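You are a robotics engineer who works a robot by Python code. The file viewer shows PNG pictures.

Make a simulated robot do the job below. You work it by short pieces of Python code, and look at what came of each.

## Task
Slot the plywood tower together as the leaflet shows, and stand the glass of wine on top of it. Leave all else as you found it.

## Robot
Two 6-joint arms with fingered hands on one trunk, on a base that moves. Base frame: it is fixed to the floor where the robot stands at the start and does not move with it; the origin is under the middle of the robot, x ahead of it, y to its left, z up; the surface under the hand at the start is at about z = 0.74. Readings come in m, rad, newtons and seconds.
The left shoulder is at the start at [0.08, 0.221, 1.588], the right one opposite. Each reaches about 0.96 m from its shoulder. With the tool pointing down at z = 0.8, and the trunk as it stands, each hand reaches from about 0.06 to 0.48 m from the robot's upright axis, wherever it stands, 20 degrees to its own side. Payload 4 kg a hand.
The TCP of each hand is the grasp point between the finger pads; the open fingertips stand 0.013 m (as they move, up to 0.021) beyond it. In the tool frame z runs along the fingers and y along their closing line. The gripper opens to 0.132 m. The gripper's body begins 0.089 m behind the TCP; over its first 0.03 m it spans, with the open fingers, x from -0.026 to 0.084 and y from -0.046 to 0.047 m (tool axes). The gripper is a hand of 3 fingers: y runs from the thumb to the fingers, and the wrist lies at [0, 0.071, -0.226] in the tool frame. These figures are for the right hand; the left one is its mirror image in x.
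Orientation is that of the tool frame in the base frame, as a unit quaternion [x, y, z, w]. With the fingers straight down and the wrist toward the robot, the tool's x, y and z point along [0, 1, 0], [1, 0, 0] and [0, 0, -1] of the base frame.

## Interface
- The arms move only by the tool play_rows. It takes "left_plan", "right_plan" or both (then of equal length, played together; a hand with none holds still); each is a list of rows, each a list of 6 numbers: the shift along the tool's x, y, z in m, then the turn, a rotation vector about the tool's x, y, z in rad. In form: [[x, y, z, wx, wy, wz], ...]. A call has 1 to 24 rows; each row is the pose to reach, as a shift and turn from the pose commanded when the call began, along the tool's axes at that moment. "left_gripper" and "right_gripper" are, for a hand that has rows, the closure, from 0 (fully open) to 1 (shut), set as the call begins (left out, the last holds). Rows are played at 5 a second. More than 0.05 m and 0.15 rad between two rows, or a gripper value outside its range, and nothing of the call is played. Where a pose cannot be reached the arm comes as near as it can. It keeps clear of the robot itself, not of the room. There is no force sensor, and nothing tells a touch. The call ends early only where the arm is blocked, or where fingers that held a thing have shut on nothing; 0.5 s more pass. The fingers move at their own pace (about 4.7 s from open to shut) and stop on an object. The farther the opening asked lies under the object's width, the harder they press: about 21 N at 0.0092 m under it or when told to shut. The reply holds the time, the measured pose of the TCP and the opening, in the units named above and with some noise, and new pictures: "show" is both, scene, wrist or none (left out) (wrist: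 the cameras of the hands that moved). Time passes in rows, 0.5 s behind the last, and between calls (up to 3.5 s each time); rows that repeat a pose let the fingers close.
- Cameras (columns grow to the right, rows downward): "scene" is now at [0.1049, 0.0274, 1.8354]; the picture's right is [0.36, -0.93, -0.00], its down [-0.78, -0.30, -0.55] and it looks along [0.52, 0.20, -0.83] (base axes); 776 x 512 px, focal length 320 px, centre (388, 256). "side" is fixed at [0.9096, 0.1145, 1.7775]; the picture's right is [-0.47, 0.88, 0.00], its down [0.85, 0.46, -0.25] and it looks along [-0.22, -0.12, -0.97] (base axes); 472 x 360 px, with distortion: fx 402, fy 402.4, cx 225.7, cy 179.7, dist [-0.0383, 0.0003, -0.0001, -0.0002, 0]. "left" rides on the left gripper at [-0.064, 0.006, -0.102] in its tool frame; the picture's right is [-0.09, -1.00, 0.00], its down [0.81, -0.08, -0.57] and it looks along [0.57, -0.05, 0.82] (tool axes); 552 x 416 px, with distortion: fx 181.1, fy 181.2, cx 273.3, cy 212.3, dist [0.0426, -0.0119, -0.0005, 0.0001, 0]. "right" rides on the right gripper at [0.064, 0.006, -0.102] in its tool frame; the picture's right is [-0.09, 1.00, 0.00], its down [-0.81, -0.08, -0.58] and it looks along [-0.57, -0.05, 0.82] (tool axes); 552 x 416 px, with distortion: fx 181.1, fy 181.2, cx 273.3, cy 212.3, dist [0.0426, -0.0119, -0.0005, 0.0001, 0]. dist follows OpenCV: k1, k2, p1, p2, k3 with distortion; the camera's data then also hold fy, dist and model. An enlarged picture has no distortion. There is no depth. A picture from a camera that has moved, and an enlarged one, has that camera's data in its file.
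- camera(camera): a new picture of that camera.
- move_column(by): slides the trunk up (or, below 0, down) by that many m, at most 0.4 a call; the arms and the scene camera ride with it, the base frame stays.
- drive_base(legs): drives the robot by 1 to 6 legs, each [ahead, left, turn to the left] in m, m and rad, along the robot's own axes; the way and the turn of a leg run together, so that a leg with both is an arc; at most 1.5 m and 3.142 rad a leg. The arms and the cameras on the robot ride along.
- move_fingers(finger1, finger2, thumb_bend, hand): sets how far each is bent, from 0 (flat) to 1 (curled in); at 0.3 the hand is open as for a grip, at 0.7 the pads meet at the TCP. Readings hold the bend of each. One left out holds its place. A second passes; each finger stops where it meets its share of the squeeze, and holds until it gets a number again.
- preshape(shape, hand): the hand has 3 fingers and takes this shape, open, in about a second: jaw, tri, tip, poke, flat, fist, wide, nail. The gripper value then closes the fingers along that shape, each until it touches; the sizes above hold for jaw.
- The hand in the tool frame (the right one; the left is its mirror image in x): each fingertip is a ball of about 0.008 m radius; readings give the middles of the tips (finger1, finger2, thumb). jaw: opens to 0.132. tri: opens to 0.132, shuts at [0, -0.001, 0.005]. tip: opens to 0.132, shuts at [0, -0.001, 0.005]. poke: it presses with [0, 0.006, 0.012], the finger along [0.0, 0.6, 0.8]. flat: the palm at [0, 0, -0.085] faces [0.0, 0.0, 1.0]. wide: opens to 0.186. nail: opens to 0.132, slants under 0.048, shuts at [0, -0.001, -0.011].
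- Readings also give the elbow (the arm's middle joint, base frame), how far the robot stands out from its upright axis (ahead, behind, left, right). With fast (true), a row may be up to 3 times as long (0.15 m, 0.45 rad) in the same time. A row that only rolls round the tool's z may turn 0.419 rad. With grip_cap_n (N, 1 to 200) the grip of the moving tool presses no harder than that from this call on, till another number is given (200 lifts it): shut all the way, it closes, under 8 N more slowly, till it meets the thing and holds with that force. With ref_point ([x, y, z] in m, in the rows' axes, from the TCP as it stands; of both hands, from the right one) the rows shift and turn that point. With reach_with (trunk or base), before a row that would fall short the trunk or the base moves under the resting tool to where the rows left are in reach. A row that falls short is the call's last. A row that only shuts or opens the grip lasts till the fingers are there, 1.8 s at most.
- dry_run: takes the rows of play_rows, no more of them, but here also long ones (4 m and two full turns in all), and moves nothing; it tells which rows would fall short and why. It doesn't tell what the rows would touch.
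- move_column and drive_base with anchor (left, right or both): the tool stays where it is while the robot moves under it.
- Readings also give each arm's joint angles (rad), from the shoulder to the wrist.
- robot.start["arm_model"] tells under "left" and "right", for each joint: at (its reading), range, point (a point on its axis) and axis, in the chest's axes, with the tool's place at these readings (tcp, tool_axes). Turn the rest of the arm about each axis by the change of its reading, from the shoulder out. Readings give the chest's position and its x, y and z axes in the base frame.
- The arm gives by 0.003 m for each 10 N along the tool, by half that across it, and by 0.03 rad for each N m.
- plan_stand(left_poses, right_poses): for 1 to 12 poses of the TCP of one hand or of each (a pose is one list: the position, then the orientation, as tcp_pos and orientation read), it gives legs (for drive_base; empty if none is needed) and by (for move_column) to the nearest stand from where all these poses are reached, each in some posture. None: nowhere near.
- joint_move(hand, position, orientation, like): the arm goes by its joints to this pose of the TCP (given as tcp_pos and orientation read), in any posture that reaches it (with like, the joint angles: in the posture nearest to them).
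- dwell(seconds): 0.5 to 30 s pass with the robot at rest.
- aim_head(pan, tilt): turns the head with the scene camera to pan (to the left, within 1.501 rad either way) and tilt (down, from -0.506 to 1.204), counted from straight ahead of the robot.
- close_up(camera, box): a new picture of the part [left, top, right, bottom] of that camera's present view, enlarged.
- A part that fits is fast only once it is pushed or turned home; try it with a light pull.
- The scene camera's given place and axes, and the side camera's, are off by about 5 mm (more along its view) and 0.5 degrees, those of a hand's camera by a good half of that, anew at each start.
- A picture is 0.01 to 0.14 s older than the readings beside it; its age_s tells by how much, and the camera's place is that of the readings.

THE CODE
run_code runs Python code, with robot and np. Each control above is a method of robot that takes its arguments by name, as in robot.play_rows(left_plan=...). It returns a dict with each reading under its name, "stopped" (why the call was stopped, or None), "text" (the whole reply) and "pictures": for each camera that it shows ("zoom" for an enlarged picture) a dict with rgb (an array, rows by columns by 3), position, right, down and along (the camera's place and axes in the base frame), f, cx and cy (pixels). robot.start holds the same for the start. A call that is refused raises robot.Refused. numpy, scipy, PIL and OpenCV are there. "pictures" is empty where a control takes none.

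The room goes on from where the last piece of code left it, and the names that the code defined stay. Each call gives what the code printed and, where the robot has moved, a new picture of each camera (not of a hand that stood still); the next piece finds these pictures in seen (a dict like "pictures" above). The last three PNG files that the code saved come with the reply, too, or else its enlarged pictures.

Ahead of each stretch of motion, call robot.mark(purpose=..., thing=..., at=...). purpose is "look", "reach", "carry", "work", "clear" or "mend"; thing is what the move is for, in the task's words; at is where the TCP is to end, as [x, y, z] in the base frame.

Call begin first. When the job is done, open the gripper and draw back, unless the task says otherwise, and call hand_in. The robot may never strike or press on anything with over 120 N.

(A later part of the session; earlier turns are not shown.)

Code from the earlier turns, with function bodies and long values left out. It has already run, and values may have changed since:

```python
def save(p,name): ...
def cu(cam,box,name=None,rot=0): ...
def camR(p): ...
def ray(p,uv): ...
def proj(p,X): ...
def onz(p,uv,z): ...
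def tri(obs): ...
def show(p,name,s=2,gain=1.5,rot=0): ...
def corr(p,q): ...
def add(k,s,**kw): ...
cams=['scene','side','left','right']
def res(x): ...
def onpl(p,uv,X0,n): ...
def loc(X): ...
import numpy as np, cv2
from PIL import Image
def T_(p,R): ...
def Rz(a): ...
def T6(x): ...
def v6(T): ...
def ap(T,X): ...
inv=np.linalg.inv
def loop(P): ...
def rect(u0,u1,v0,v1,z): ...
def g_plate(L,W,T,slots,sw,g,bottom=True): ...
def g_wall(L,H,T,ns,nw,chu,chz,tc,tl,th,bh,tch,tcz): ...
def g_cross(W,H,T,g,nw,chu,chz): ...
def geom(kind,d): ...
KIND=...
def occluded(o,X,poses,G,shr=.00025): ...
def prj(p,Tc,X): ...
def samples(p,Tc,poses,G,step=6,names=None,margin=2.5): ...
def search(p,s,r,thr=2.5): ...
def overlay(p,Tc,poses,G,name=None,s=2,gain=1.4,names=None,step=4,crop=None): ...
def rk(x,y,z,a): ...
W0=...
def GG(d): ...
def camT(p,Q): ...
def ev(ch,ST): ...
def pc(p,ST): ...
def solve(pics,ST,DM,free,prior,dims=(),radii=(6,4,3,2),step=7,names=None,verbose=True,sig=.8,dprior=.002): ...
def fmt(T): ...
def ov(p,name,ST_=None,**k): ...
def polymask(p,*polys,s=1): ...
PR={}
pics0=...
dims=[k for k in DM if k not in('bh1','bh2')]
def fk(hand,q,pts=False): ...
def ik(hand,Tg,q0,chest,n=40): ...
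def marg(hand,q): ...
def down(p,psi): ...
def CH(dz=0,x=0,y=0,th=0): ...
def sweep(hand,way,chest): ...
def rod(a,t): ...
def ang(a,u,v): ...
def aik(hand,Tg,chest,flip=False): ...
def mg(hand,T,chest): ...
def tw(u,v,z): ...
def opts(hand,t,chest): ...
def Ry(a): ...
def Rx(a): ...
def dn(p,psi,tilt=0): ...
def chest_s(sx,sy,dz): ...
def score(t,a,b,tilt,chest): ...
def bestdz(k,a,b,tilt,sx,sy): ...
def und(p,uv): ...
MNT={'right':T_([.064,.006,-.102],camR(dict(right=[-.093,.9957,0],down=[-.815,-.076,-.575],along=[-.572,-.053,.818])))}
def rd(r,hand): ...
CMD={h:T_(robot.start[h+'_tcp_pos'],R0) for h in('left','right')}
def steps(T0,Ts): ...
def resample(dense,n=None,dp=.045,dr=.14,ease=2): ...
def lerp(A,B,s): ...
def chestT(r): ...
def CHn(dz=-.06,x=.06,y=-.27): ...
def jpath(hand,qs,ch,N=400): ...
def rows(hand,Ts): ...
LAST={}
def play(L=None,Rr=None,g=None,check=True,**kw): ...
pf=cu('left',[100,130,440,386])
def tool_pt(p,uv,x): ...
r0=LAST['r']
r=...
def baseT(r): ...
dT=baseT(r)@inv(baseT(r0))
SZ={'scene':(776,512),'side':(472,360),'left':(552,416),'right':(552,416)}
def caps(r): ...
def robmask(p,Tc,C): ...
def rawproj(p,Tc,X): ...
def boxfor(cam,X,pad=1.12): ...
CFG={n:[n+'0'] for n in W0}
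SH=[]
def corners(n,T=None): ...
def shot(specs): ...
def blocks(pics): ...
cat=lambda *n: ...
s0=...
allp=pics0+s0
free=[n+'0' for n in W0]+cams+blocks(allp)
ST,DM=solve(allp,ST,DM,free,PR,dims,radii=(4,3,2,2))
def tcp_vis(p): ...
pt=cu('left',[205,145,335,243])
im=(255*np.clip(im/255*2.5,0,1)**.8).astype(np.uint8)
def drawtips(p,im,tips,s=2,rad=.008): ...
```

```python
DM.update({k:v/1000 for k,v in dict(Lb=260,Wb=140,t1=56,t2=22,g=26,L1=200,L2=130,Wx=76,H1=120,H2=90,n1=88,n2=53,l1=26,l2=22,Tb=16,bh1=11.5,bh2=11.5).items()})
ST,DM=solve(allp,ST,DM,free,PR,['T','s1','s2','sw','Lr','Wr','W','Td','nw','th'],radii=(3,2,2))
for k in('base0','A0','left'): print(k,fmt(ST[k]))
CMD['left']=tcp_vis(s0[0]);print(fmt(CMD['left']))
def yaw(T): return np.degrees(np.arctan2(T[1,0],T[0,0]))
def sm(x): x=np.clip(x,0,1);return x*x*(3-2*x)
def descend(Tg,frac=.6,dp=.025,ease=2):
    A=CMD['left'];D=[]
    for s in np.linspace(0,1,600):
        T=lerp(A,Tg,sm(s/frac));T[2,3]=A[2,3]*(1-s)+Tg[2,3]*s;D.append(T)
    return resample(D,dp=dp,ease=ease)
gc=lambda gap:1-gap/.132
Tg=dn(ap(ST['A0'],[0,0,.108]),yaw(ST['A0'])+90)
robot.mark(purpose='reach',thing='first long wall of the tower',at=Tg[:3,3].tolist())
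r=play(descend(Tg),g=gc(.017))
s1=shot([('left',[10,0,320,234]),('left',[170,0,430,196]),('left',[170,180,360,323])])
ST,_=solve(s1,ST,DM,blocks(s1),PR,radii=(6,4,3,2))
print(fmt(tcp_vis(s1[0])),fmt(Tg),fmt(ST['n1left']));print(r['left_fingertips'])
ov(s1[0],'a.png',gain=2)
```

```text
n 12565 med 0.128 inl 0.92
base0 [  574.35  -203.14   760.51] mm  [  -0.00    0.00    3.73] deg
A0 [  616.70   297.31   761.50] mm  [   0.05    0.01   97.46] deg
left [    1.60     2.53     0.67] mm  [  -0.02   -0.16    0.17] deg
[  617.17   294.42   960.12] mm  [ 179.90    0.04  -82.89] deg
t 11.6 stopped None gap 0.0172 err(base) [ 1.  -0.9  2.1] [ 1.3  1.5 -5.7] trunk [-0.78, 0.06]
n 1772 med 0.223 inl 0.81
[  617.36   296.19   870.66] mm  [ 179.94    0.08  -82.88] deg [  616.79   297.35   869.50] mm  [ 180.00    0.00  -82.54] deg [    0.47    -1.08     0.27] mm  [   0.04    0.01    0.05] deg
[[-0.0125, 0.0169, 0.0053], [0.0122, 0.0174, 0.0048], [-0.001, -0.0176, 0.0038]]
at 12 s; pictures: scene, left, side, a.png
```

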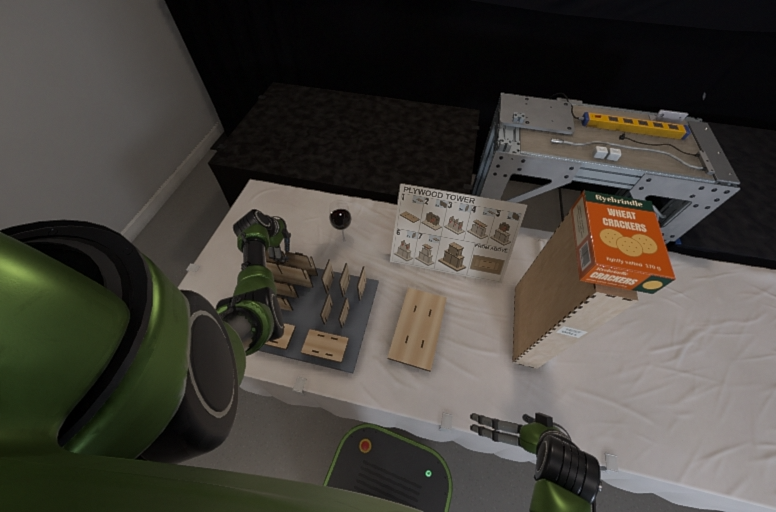

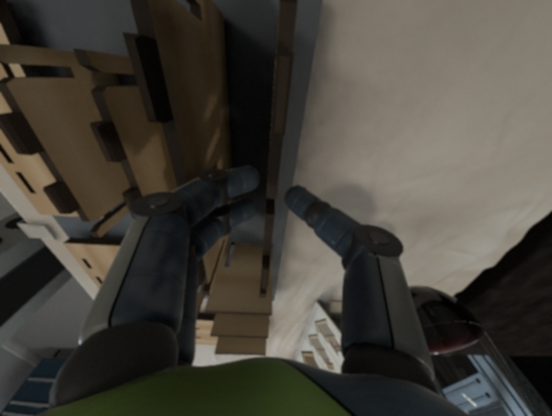

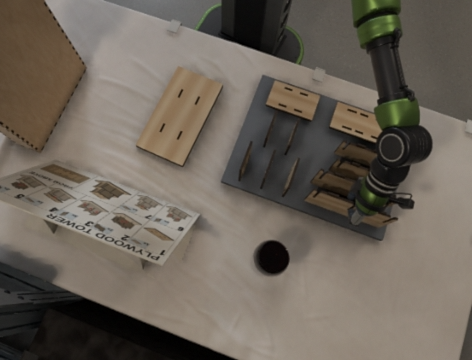

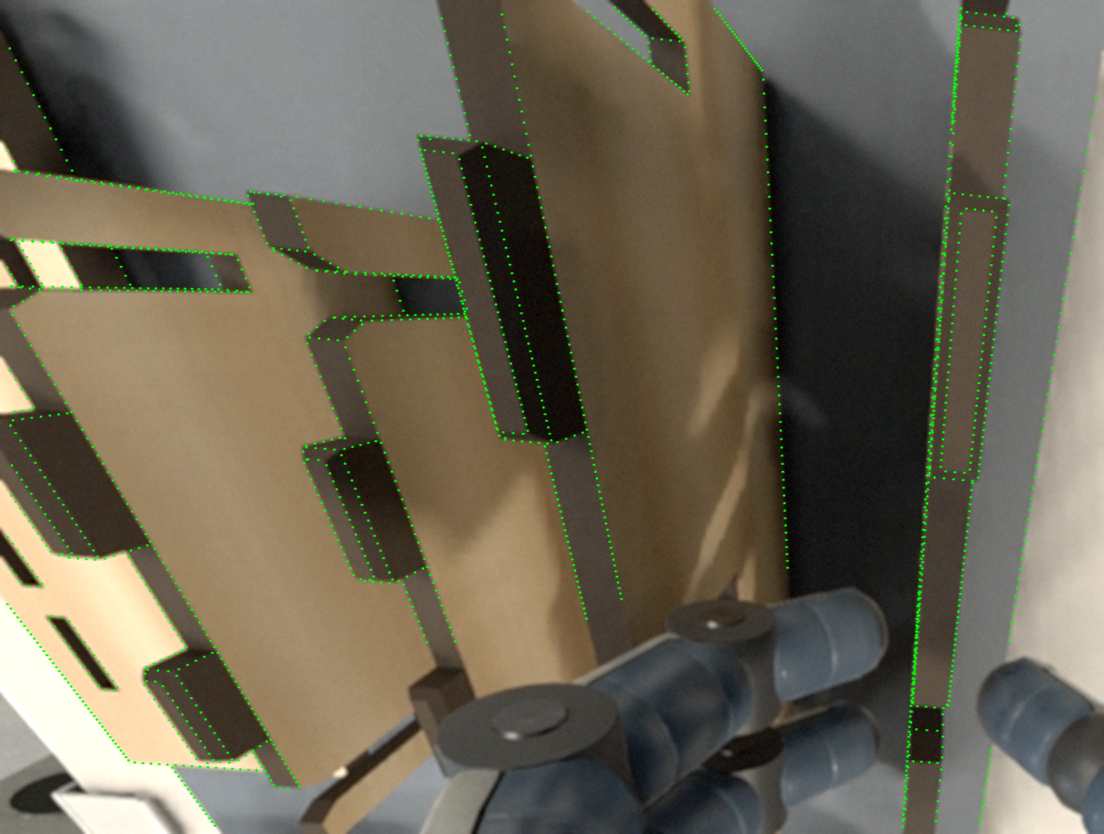

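```python
def avg(cam,box,n=4):
    ps=[cu(cam,box) for _ in range(n)];p=ps[0];print(np.abs(ps[0]['rgb'].astype(float)-ps[1]['rgb']).mean());p['rgb']=np.mean([q['rgb'] for q in ps],0).astype(np.float32);return p
p=avg('left',[85,28,225,133],2);show(p,'a.png',gain=4)
p=cu('left',[60,108,152,177]);show(p,'b.png',gain=4)
p=cu('side',[312,172,391,232]);show(p,'c.png',gain=2.5)
```

```text
0.812503620292172
at 12 s; pictures: a.png, b.png, c.png
```

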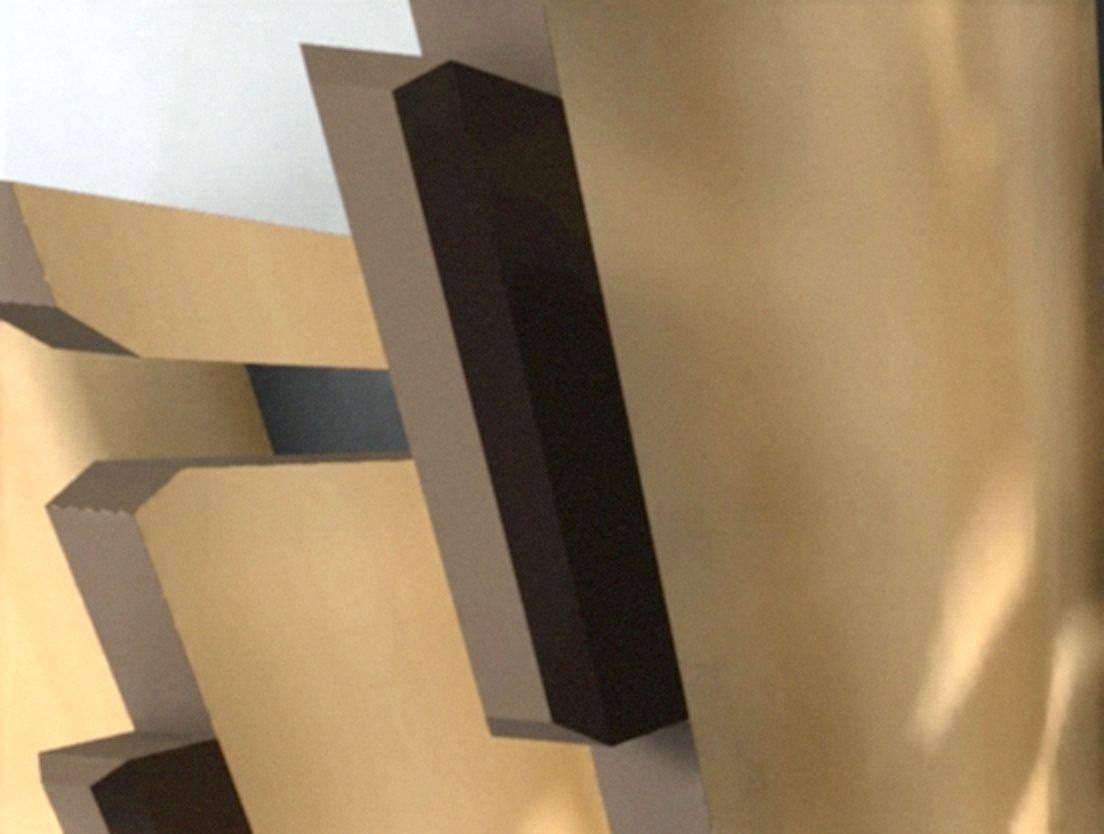

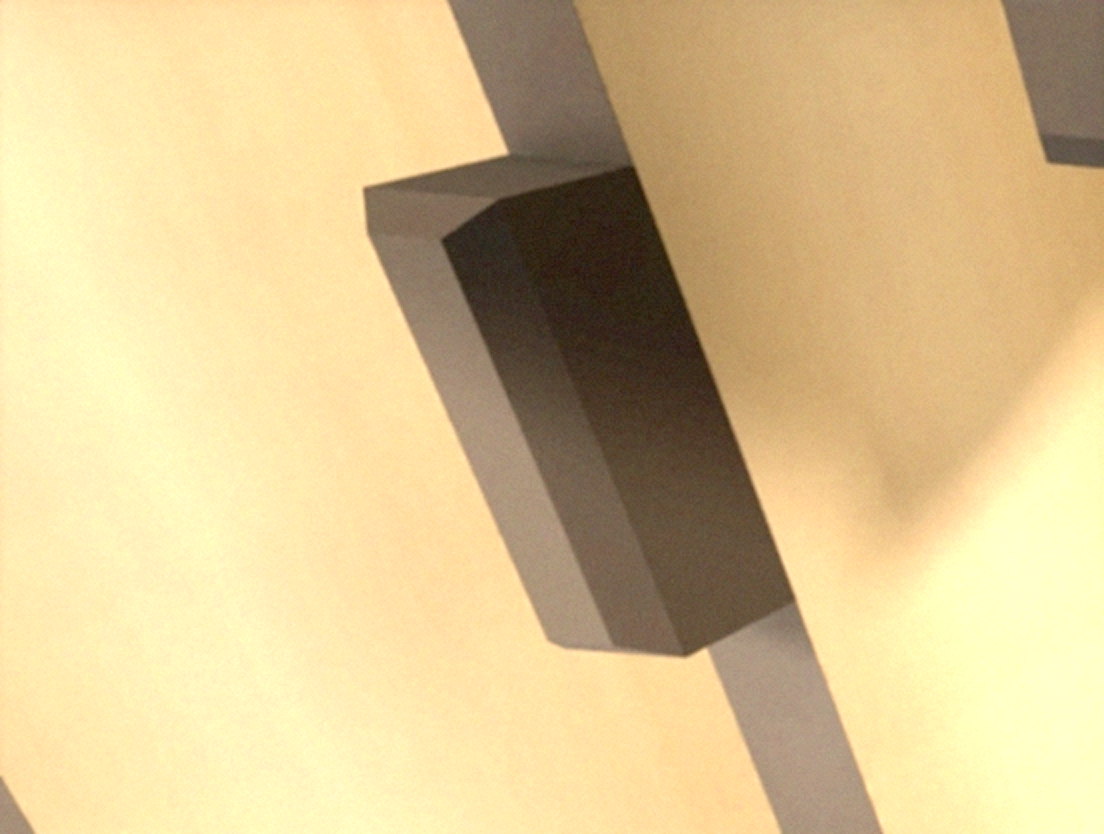

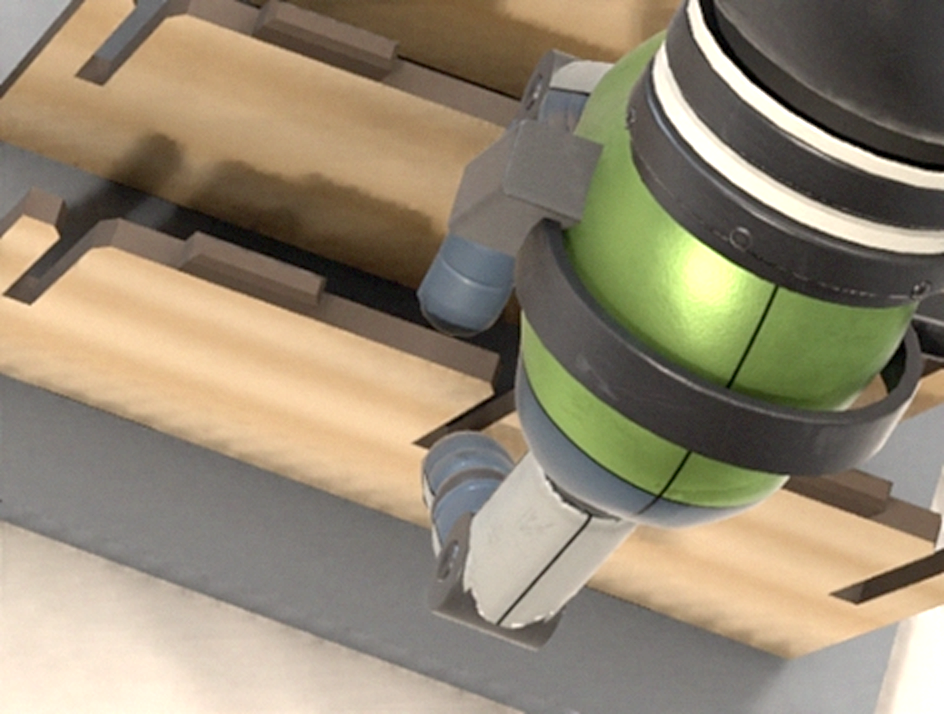

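```python
def sh(T,d): T=T.copy();T[:3,3]+=d;return T
Tg2=sh(CMD['left'],[-.0005,.0009,0])
r=play([Tg2]*4,g=1);print(r['left_fingertips'])
robot.mark(purpose='carry',thing='first long wall of the tower',at=ap(ST['base0'],[0,-.026,.109]).tolist())
Tgrasp=CMD['left'].copy()
r=play([sh(Tgrasp,[0,0,z]) for z in(.004,.010,.02,.035,.045)]);print(r['left_fingertips'])
def newpose(n,T,sg=(.005,.05)):
    k='%s_%d'%(n,len(SH));ST[k]=T.copy();PR[k]=(T.copy(),[sg[0]]*3+[sg[1]]*3 if len(sg)==2 else sg);CFG[n]=[k];return k
kA=newpose('A',sh(ST['A0'],[0,0,.044]))
s2=shot([('left',[10,0,320,234]),('left',[170,0,430,196]),('left',[170,180,360,323]),('side',cat('A')),('scene',cat('A','X3'))])
ST,_=solve(s2,ST,DM,blocks(s2)+[kA],PR,radii=(10,8,6,4,3,2))
print(fmt(tcp_vis(s2[0])),fmt(CMD['left']));print(fmt(ST[kA]),solve.sd[kA]*1000);print('in hand',fmt(inv(tcp_vis(s2[0]))@ST[kA]))
print({k:v for k,v in solve.stat.items() if k[1]=='A'})
ov(s2[1],'a.png',gain=2);ov(s2[3],'b.png',gain=2);ov(s2[4],'c.png',gain=2)
```

```text
t 12.9 stopped None gap 0.003 err(base) [-0.3 -1.3  1.5] [ 1.1  4.3 -5.7] trunk [-0.78, 0.06]
[[-0.0116, 0.0087, 0.0043], [0.0117, 0.0075, 0.0048], [0.0, -0.0075, 0.0025]]
t 14.4 stopped None gap 0.003 err(base) [-1.5 -1.2  0.9] [1.3 1.5 4.3] trunk [-0.78, 0.06]
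[[-0.0122, 0.008, 0.0042], [0.0117, 0.0075, 0.0048], [0.0, -0.0075, 0.0025]]
n 2398 med 0.153 inl 0.89
[  614.40   297.29   914.77] mm  [ 179.97    0.03  -82.39] deg [  616.29   298.25   914.50] mm  [ 180.00    0.00  -82.54] deg
[  614.72   298.37   809.08] mm  [   1.08   -0.73   97.61] deg [0.2149 0.1759 0.2896 1.3867 2.4731 0.6003]
in hand [   -0.97    -0.52   105.70] mm  [-178.96    0.70 -180.00] deg
{('2left0', 'A'): (71, 0.66), ('2left1', 'A'): (74, 0.57), ('2left2', 'A'): (28, 0.61), ('2side3', 'A'): (89, 0.74), ('2scene4', 'A'): (71, 0.68)}
at 14 s; pictures: scene, left, side, a.png, b.png, c.png
```

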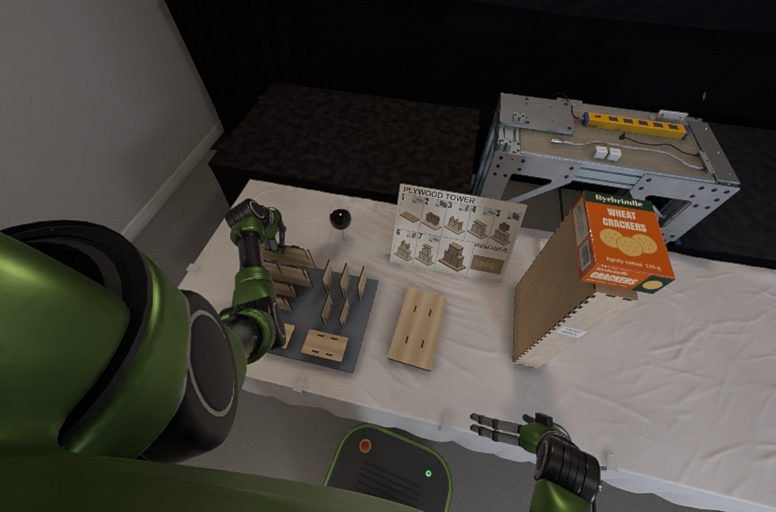

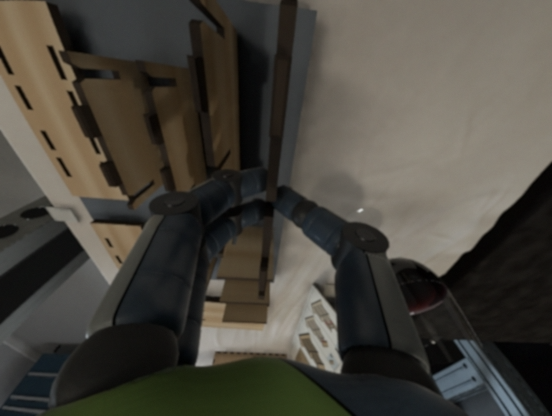

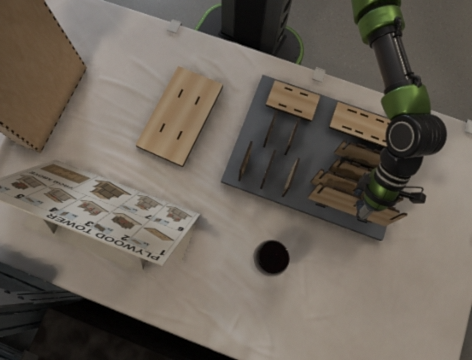

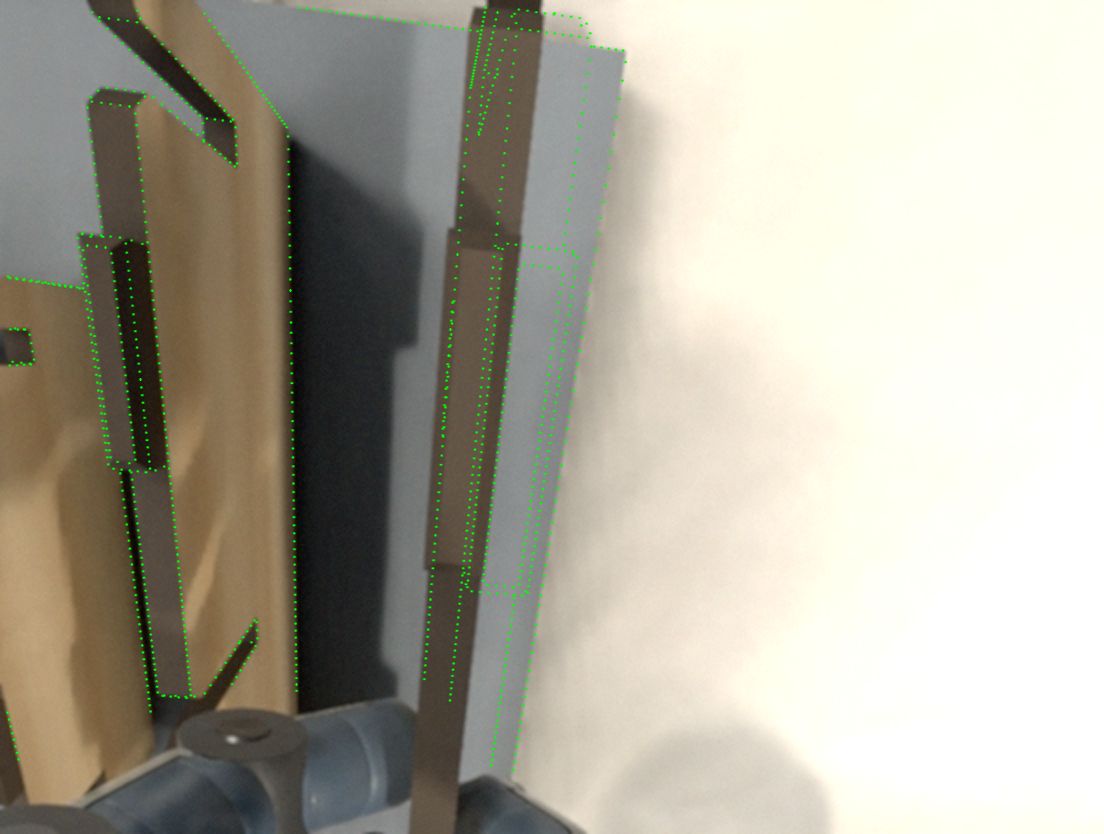

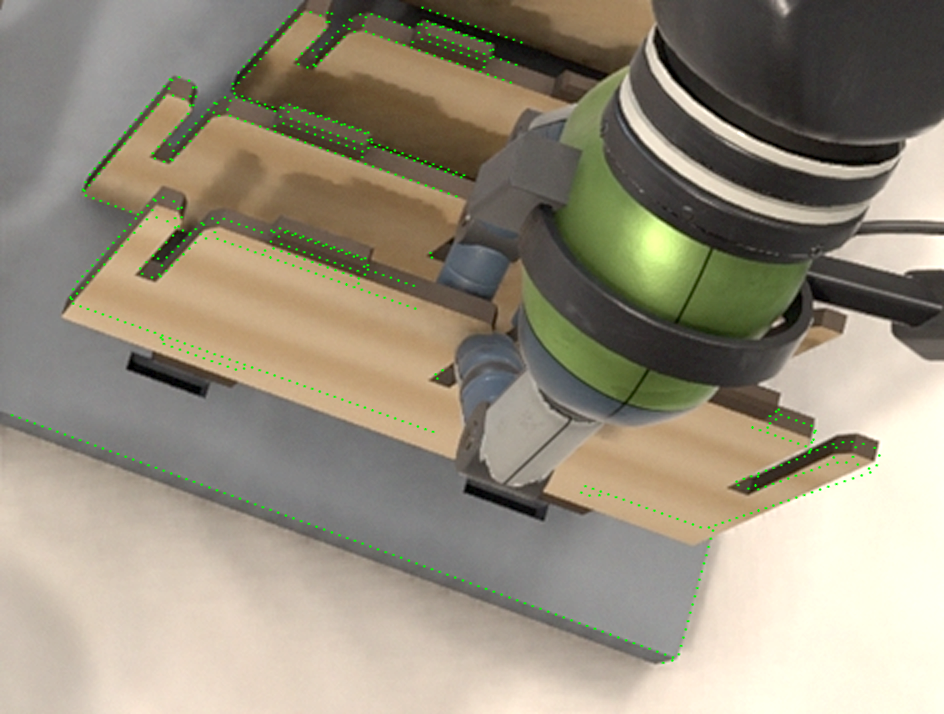

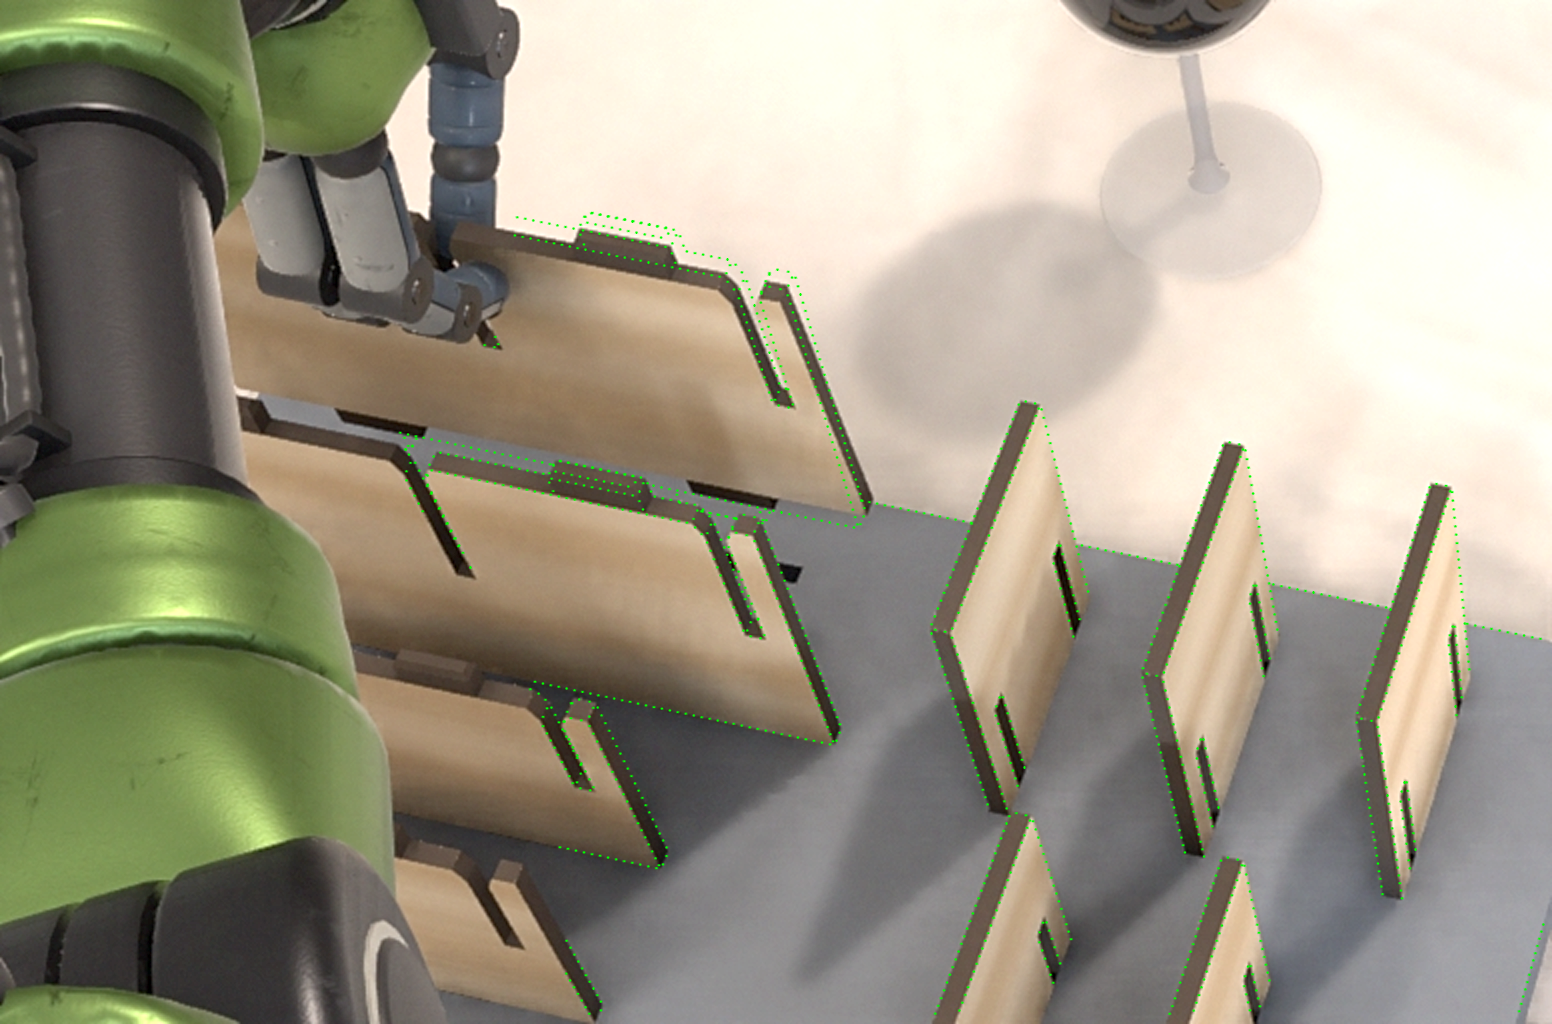

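```python
def quality(pics,S,n,r=3):
    G=GG(DM);t=0;N=0
    for p in pics:
        Tc,po=pc(p,S)
        for s in samples(p,Tc,po,G,7,[n]):
            o=search(p,s,r);t+=(o['w']*np.exp(-.5*(o['off']/.6)**2)).sum();N+=len(s['u'])
    return t,N
def fitpart(pics,n,pivot,tilts=(0,),shifts=((0,0,0),),cam=True,radii=(12,9,6,4,3,2)):
    global ST
    k=pics[0]['cfg'][n][-1]
    if cam: ST,_=solve(pics,ST,DM,blocks(pics),PR,radii=(6,4,3,2),names=[m for m in KIND if m!=n],verbose=False)
    best=[]
    for t in tilts:
      for d in shifts:
        S=dict(ST);Pv=T_([0,0,pivot],np.eye(3));S[k]=ST[k]@Pv@T6(np.r_[d,np.radians(t),0,0])@inv(Pv)
        S,_=solve(pics,S,DM,[k],PR,radii=radii,names=[n],verbose=False);best.append((*quality(pics,S,n),S))
    best.sort(key=lambda b:-b[0]);print('q',[round(float(b[0])) for b in best],'of',best[0][1])
    ST,_=solve(pics,best[0][2],DM,blocks(pics)+[k],PR,radii=(3,2),step=5)
    print(n,fmt(ST[k]),(solve.sd[k]*1000).round(2));print({a[0]:v for a,v in solve.stat.items() if a[1]==n})
    return ev(pics[0]['cfg'][n],ST)
TA=fitpart(s2,'A',.105,(-6,-4,-2,0));print('in hand',fmt(inv(tcp_vis(s2[0]))@TA))
_,D2=solve(s2,ST,DM,[kA],PR,['bh1'],radii=(4,3,2),names=['A']);print(D2['bh1'])
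ov(s2[1],'a.png',gain=2);ov(s2[3],'b.png',gain=2)
```

```text
q [562, 540, 194, 161] of 792
n 3978 med 0.151 inl 0.94
A [  620.06   298.35   807.12] mm  [  -3.18   -0.06   97.59] deg [0.08 0.05 0.09 0.46 0.91 0.24]
{'2left0': (208, 0.19), '2left1': (245, 0.33), '2left2': (139, 0.18), '2side3': (247, 0.16), '2scene4': (213, 0.19)}
in hand [   -0.24    -5.81   107.62] mm  [ 176.78    0.04 -179.98] deg
n 751 med 0.2 inl 0.92
0.011107166654266847
at 14 s; pictures: a.png, b.png
```

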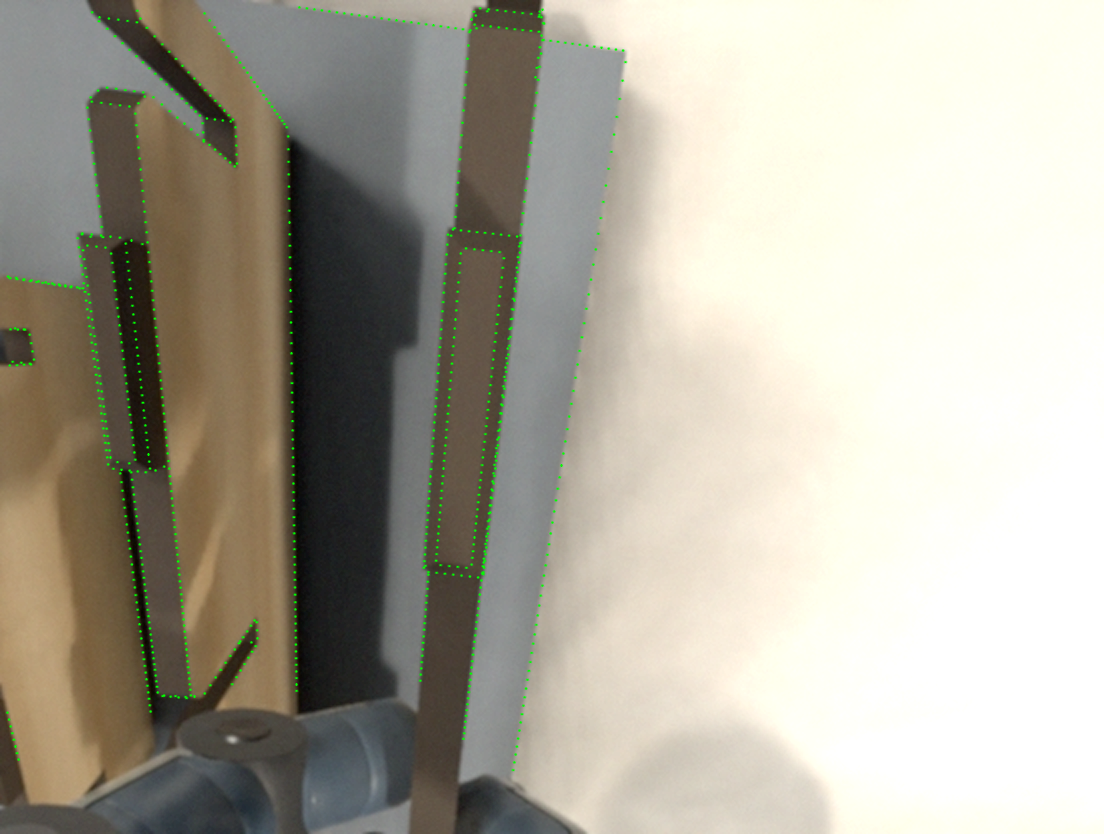

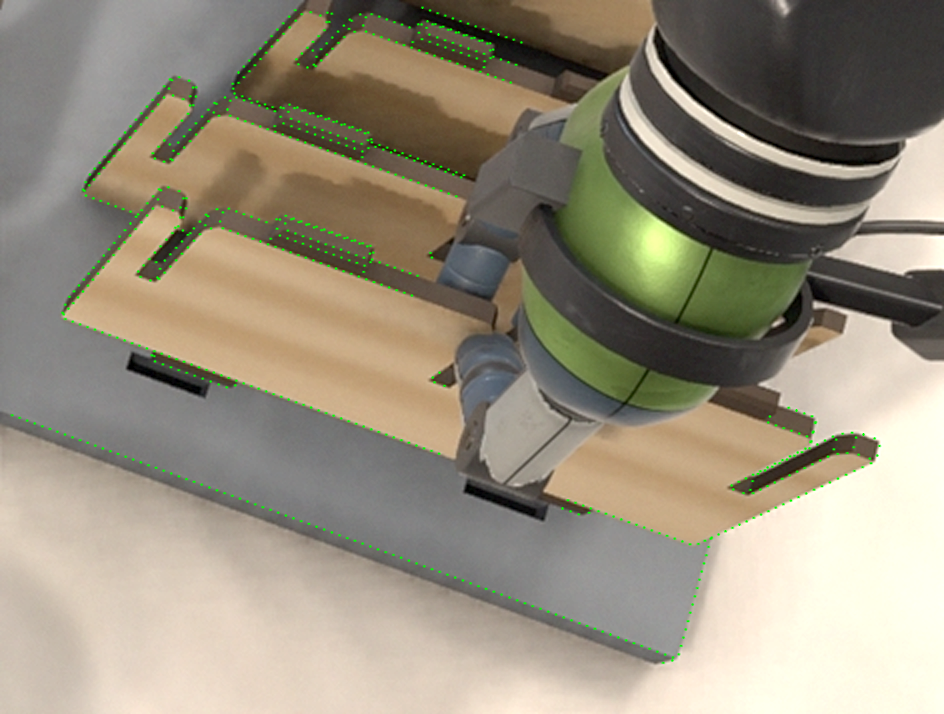

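```python
from scipy.ndimage import uniform_filter1d
def polyline(ps,blend=.04,N=1500):
    ps=np.array(ps,float);L=np.r_[0,np.cumsum(np.linalg.norm(np.diff(ps,axis=0),axis=1))];k=max(1,int(blend/L[-1]*N));s=np.linspace(0,L[-1],N)
    X=np.c_[[np.interp(s,L,ps[:,i]) for i in range(3)]].T
    Xp=np.r_[2*X[0]-X[k:0:-1],X,2*X[-1]-X[-2:-k-2:-1]]
    return uniform_filter1d(Xp,2*k+1,axis=0)[k:-k]
def arc(Tg,z1,z2=None,via=(),blend=.04,A=None):
    A=CMD['left'] if A is None else A;a,b=A[:3,3],Tg[:3,3];X=polyline([a,[a[0],a[1],z1],*via,[b[0],b[1],z2 or z1],b],blend)
    s=np.r_[0,np.cumsum(np.linalg.norm(np.diff(X[:,:2],axis=0),axis=1))];s/=s[-1]
    return [T_(x,lerp(A,Tg,t)[:3,:3]) for x,t in zip(X[:-1],s)]+[Tg]
def dist_parts(X,skip=()):
    G=GG(DM);best=np.full(len(X),9.);who=np.array(['']*len(X),object)
    for n in KIND:
        if n in skip: continue
        Y=ap(inv(ev(CFG[n],ST)),X)
        for b in G[KIND[n]][1]:
            d=np.linalg.norm(np.maximum(np.maximum(b[0]-Y,Y-b[1]),0),axis=1);m=d<best;best[m]=d[m];who[m]=n
    return best,who
def handpts(gap):
    Pp=[];Rr=[]
    for x,s in((-.012,1),(.012,1),(0,-1)):
        y=gap/2+.0085;f=(y-.022)/.052;pp=np.array([(x,s*.033,-.088),(x,s*(.049+.010*f),-.045-.005*f),(x,s*(.036+.035*f),-.012-.005*f),(x,s*y,.005)])
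        for i,rr in enumerate((.013,.0105,.0088)): Pp+=list(np.linspace(pp[i],pp[i+1],6));Rr+=[rr]*6
    Pp+=[(-.066,.006,-.108),(0,0,-.12)];Rr+=[.022,.04]
    return np.array(Pp),np.array(Rr)
def check(L,held=None,H=None,gap=.006):
    out=[];hp,hr=handpts(gap);A=[CMD['left']]+list(L);ch=chestT(LAST['r'])
    if held: E=geom(KIND[held],DM)[0];Xh=np.vstack([np.linspace(a,b,int(np.linalg.norm(a-b)/.006)+2) for a,b in E])
    for a,b in zip(A,A[1:]):
        Ts=[lerp(a,b,s) for s in(.33,.66,1)];d,w=dist_parts(np.vstack([ap(T,hp) for T in Ts]),(held,));d=d-np.tile(hr,3);o='%d%s'%(d.min()*1000,w[d.argmin()])
        if held: d,w=dist_parts(np.vstack([ap(T@H,Xh) for T in Ts]),(held,));o+='/%d%s'%(d.min()*1000,w[d.argmin()])
        out.append(o)
    print(len(L),'rows; clear mm',' '.join(out),'| min joint margin',round(min(mg('left',T,ch) for T in L),2))
Tz=lambda u,v,z,a=0:T_([u,v,z],Rz(np.radians(a)))
H=inv(tcp_vis(s2[0]))@TA
goal=ST['base0']@Tz(0,-.026,0)
Tg=sh(goal,[0,0,.024])@inv(H);print(fmt(Tg))
L=resample(arc(Tg,1.04,.97,via=[(.595,-.07,1.03)]));check(L,'A',H)
```

```text
[  575.90  -229.34   892.29] mm  [ 176.78   -0.04 -176.24] deg
18 rows; clear mm 39B/38rack 54B/46B 81B/48B 115B/47B 133B/47B 133B/48X1 137B/46X2 149B/46X2 151X2/45X2 149X3/45X2 149X3/43X3 154X3/54X3 165X3/86X3 181X3/113base 199X3/95base 162base/57base 132base/27base 117base/12base | min joint margin 0.41
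at 14 s; pictures: none, as the robot has not moved
```

```python
Tg=sh(goal,[0,0,.030])@inv(H)
L=resample(arc(Tg,1.03,.97,via=[(.595,-.07,1.02)]));r=play(L)
def look(n,H,pivot,tilts=(0,),extra=('base',),show_=True,lb=None):
    global cur
    k=newpose(n,rd(LAST['r'],'left')@H)
    X=cat(n,*extra)
    cur=shot([('left',b) for b in (lb or [[130,0,430,226],[170,160,380,318]])]+[('side',X),('scene',X),('right',X)])
    T=fitpart(cur,n,pivot,tilts);Tt=tcp_vis(cur[0]);print('tcp-cmd',(v6(inv(CMD['left'])@Tt)*1000).round(1));print('in hand',fmt(inv(Tt)@T));print('to goal',fmt(inv(goal)@T))
    if show_: sheet(cur)
    return T,inv(Tt)@T
def sheet(ps,name='a.png',lines=True):
    ims=[ov(p,None,s=(1.5 if p['cam']!='scene' else 1.22),gain=1.9 if p['cam']=='left' else 1.4,names=None if lines else [],step=5) for p in [ps[0]]+ps[-3:]]
    ims=[cv2.resize(i,(int(i.shape[1]*600/i.shape[0]),600),interpolation=cv2.INTER_AREA) for i in ims];a=np.hstack(ims[:2]);b=np.hstack(ims[2:]);w=max(a.shape[1],b.shape[1])
    Image.fromarray(np.vstack([np.pad(x,((0,0),(0,w-x.shape[1]),(0,0))) for x in(a,b)])).save(name)
TA,H=look('A',H,.105,(-3,-1.5,0,1.5))
```

```text
t 18.4 stopped stopped in row 18 (left hand): the held thing left the tool; the commanded pose is now the measured one gap 0.0004 err(base) [ 1.1 -2.   2.7] [ 3.8  1.7 -3.5] trunk [-0.78, 0.06]
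Traceback (most recent call last):
  File "code32", line 3, in <module>
    L=resample(arc(Tg,1.03,.97,via=[(.595,-.07,1.02)]));r=play(L)
                                                          ~~~~^^^
  File "code21", line 25, in play
    if r['stopped']: raise Exception(r['text'])
                     ^^^^^^^^^^^^^^^^^^^^^^^^^^
Exception: t: 18.4
left_tcp_pos: [0.577, -0.2313, 0.901]
left_orientation: [-0.031, 0.999, 0.03, -0.002]
left_finger_gap: 0.0004
left_shape: jaw
left_bend: [0.72, 0.72, 0.73]
left_fingertips: [[-0.0125, 0.0031, 0.0041], [0.0122, 0.0027, 0.0042], [0.0001, -0.0024, 0.0011]]
left_joint angles: [-0.281, 0.185, 0.0, 1.395, 0.609, -1.374, 1.859]
left_elbow: [0.2403, -0.0757, 1.1629]
right_tcp_pos: [0.3437, -0.4595, 0.9532]
right_orientation: [-0.187, 0.944, 0.216, 0.165]
right_finger_gap: 0.1318
right_shape: jaw
right_bend: [0.3, 0.3, 0.3]
right_fingertips: [[0.0112, 0.0747, 0.0053], [-0.0119, 0.0736, 0.0052], [0.0002, -0.0748, 0.0042]]
right_joint angles: [0.127, -0.719, 0.0, 2.255, -0.134, -1.049, -1.909]
right_elbow: [-0.0787, -0.461, 1.2192]
left joints allow a turn about the tool's z of: [1.222, -0.873]
trunk travel left (down, up): [-0.78, 0.06]
robot x, y, heading: [0.0614, -0.2673, -0.004]
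stands out: [0.605, 0.29, 0.309, 0.301]
chest position: [0.0626, -0.2686, 1.5261]
chest axes: [[1.0, -0.004, -0.0012], [0.004, 1.0, 0.0002], [0.0012, -0.0002, 1.0]]
head pan, tilt: [0.37, 0.979]
stopped in row 18 (left hand): the held thing left the tool; the commanded pose is now the measured one
at 18 s; pictures: scene, left, side
```

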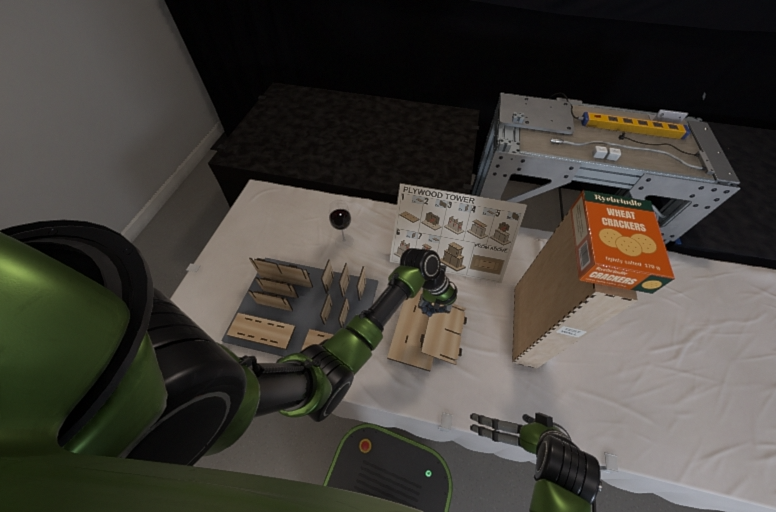

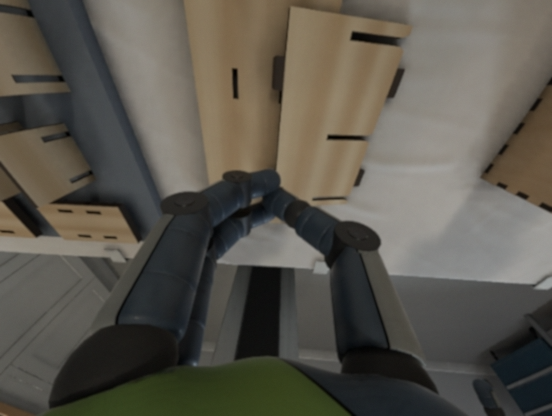

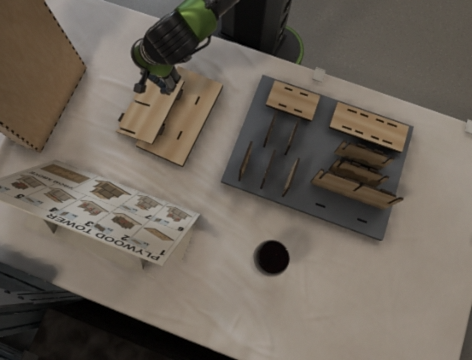

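```python
r=LAST['r'];CMD['left']=rd(r,'left')
X=np.vstack([corners('base'),[[.5,-.38,.76],[.7,-.38,.80]]])
s3=shot([('left',[170,0,470,226]),('side',X),('scene',X),('right',X)])
show(s3[0],'a.png');show(s3[2],'b.png',s=1.5);show(s3[3],'c.png')
```

```text
at 18 s; pictures: a.png, b.png, c.png
```

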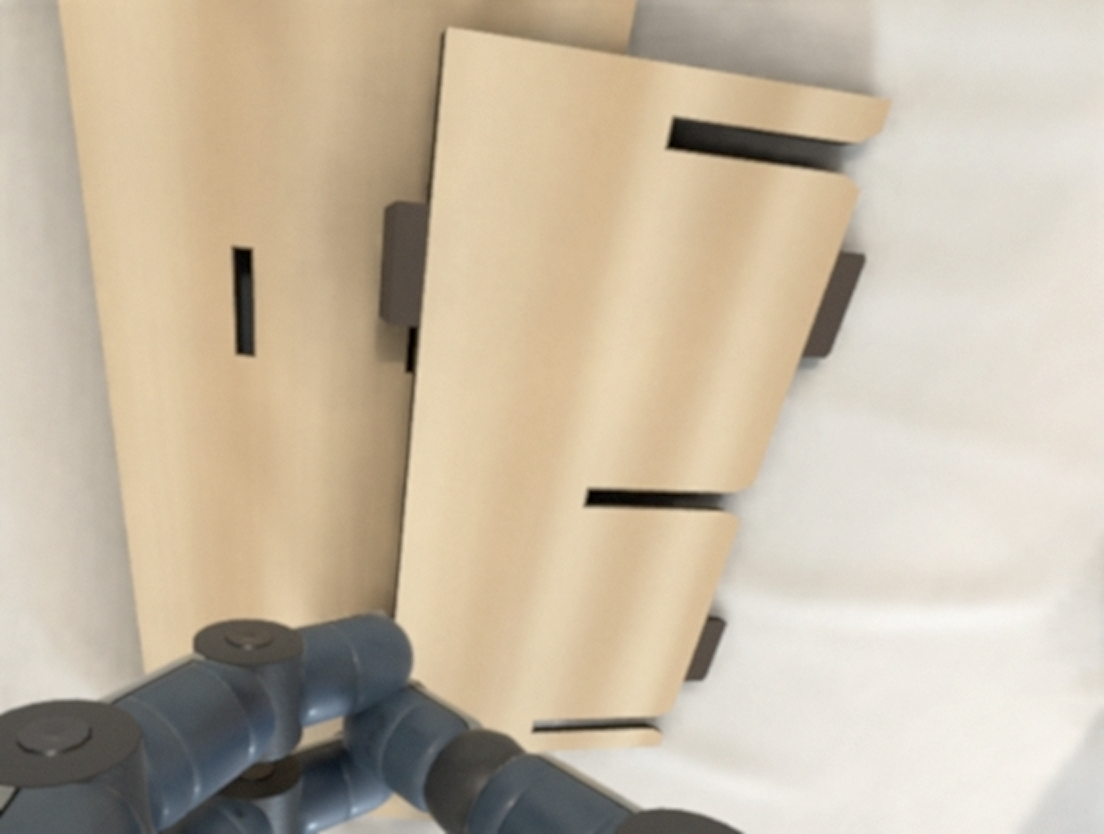

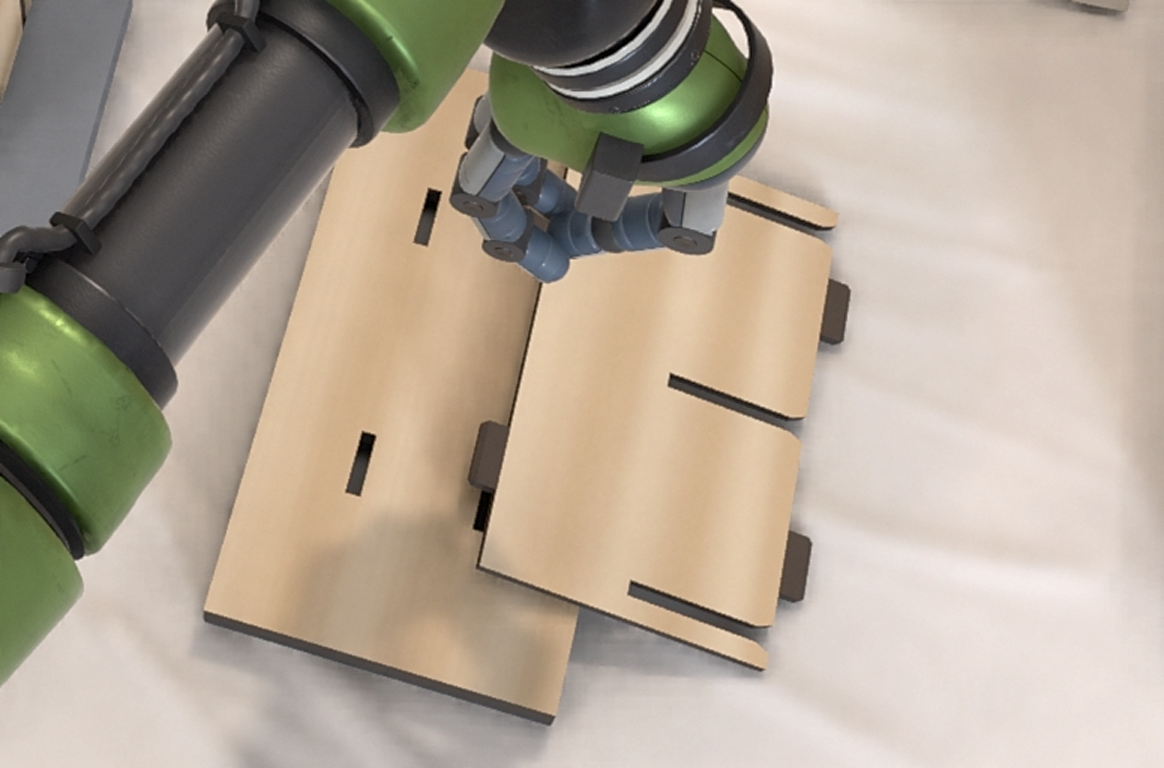

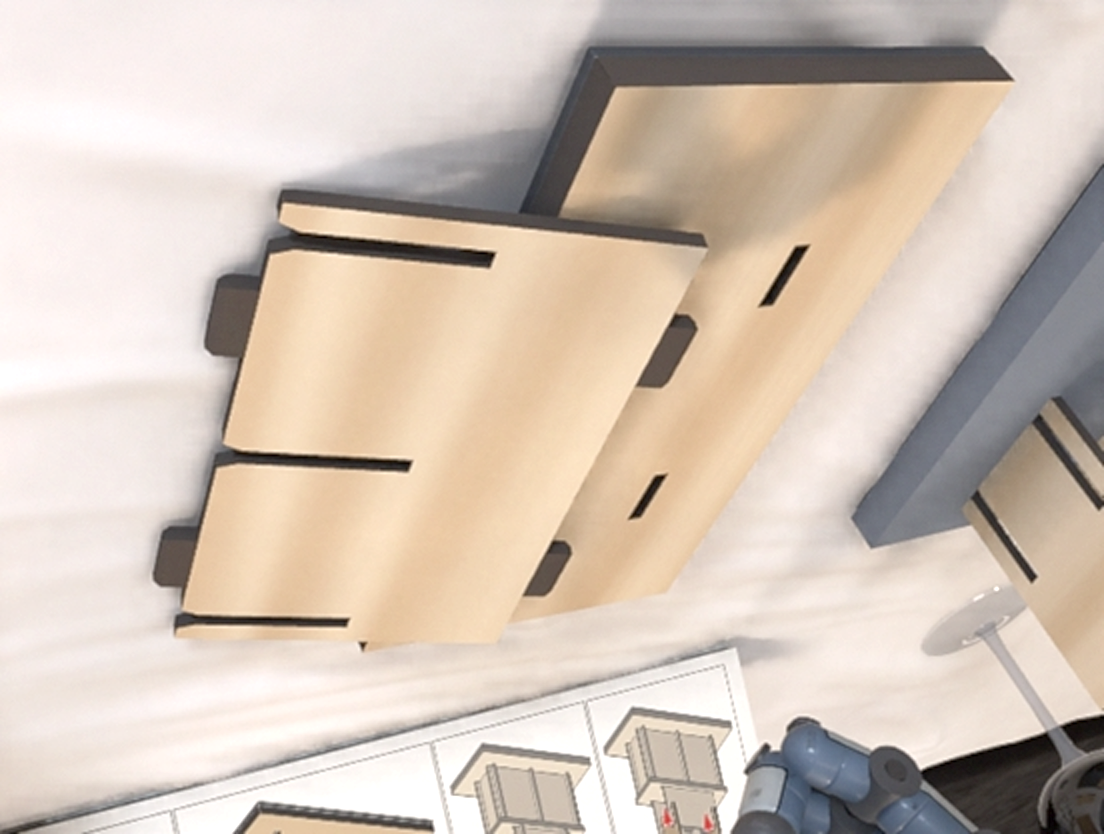

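```python
p=s2[2];im=cv2.resize(p['rgb'],None,fx=3,fy=3,interpolation=cv2.INTER_CUBIC);im=(255*np.clip(im/255*3,0,1)**.8).astype(np.uint8)
tips=[[-0.0122, 0.008, 0.0042], [0.0117, 0.0075, 0.0048], [0.0, -0.0075, 0.0025]]
drawtips(p,im,tips,3);Image.fromarray(im[:700]).save('a.png')
p=s2[0];im=cv2.resize(p['rgb'],None,fx=5,fy=5,interpolation=cv2.INTER_CUBIC);im=(255*np.clip(im/255*3,0,1)**.8).astype(np.uint8)
drawtips(p,im,tips,5);Image.fromarray(im[1300:,1600:]).save('b.png')
def cp(p): T=ev(p['chain'],ST);return dict(position=T[:3,3],right=T[:3,0],down=T[:3,1],along=T[:3,2],f=p['f'],cx=p['cx'],cy=p['cy'])
def kabsch(A,B):
    A=np.array(A);B=np.array(B);u,s,vt=np.linalg.svd((B-B.mean(0)).T@(A-A.mean(0)));R=u@np.diag([1,1,np.linalg.det(u@vt)])@vt;return T_(B.mean(0)-R@A.mean(0),R)
l_,s_,r_=cp(s3[0]),cp(s3[2]),cp(s3[3]);A_=np.array
Xs=[tri([(s_,A_((480,566))/1.5),(r_,A_((707,248))/2)])[0],tri([(s_,A_((764,667))/1.5),(r_,A_((280,203))/2)])[0],tri([(l_,A_((448,27))/2),(r_,A_((498,642))/2)])[0],tri([(l_,A_((891,100))/2),(r_,A_((175,637))/2)])[0]]
TA=kabsch([(-.1,.003,0),(-.1,.003,.12),(.1,.003,0),(.1,.003,.12)],Xs)
k=newpose('A',TA);kb=newpose('base',ST['base0'],[.003,.003,.0001,.0002,.0002,.02])
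for p in s3: p['cfg']=dict(CFG)
TA=fitpart(s3,'A',.06)
ST,_=solve(s3,ST,DM,blocks(s3)+[k,kb],PR,radii=(4,3,2));print(fmt(ST[kb]),fmt(ST['base0']));print(fmt(inv(ST[kb])@ST[k]))
sheet(s3,'c.png')
```

```text
q [754] of 999
n 2162 med 0.148 inl 0.93
A [  588.49  -228.86   774.04] mm  [ 103.62   -0.18    4.53] deg [0.07 0.1  0.05 1.01 0.57 0.72]
{'3left0': (368, 0.26), '3side1': (217, 0.19), '3scene2': (367, 0.15), '3right3': (389, 0.15)}
n 1544 med 0.149 inl 0.92
[  574.33  -203.14   760.49] mm  [  -0.00    0.00    3.76] deg [  574.35  -203.14   760.51] mm  [  -0.00    0.00    3.73] deg
[   12.43   -26.61    13.52] mm  [ 103.61   -0.18    0.78] deg
Traceback (most recent call last):
  File "code34", line 17, in <module>
    sheet(s3,'c.png')
    ^^^^^
NameError: name 'sheet' is not defined
at 18 s; pictures: a.png, b.png
```

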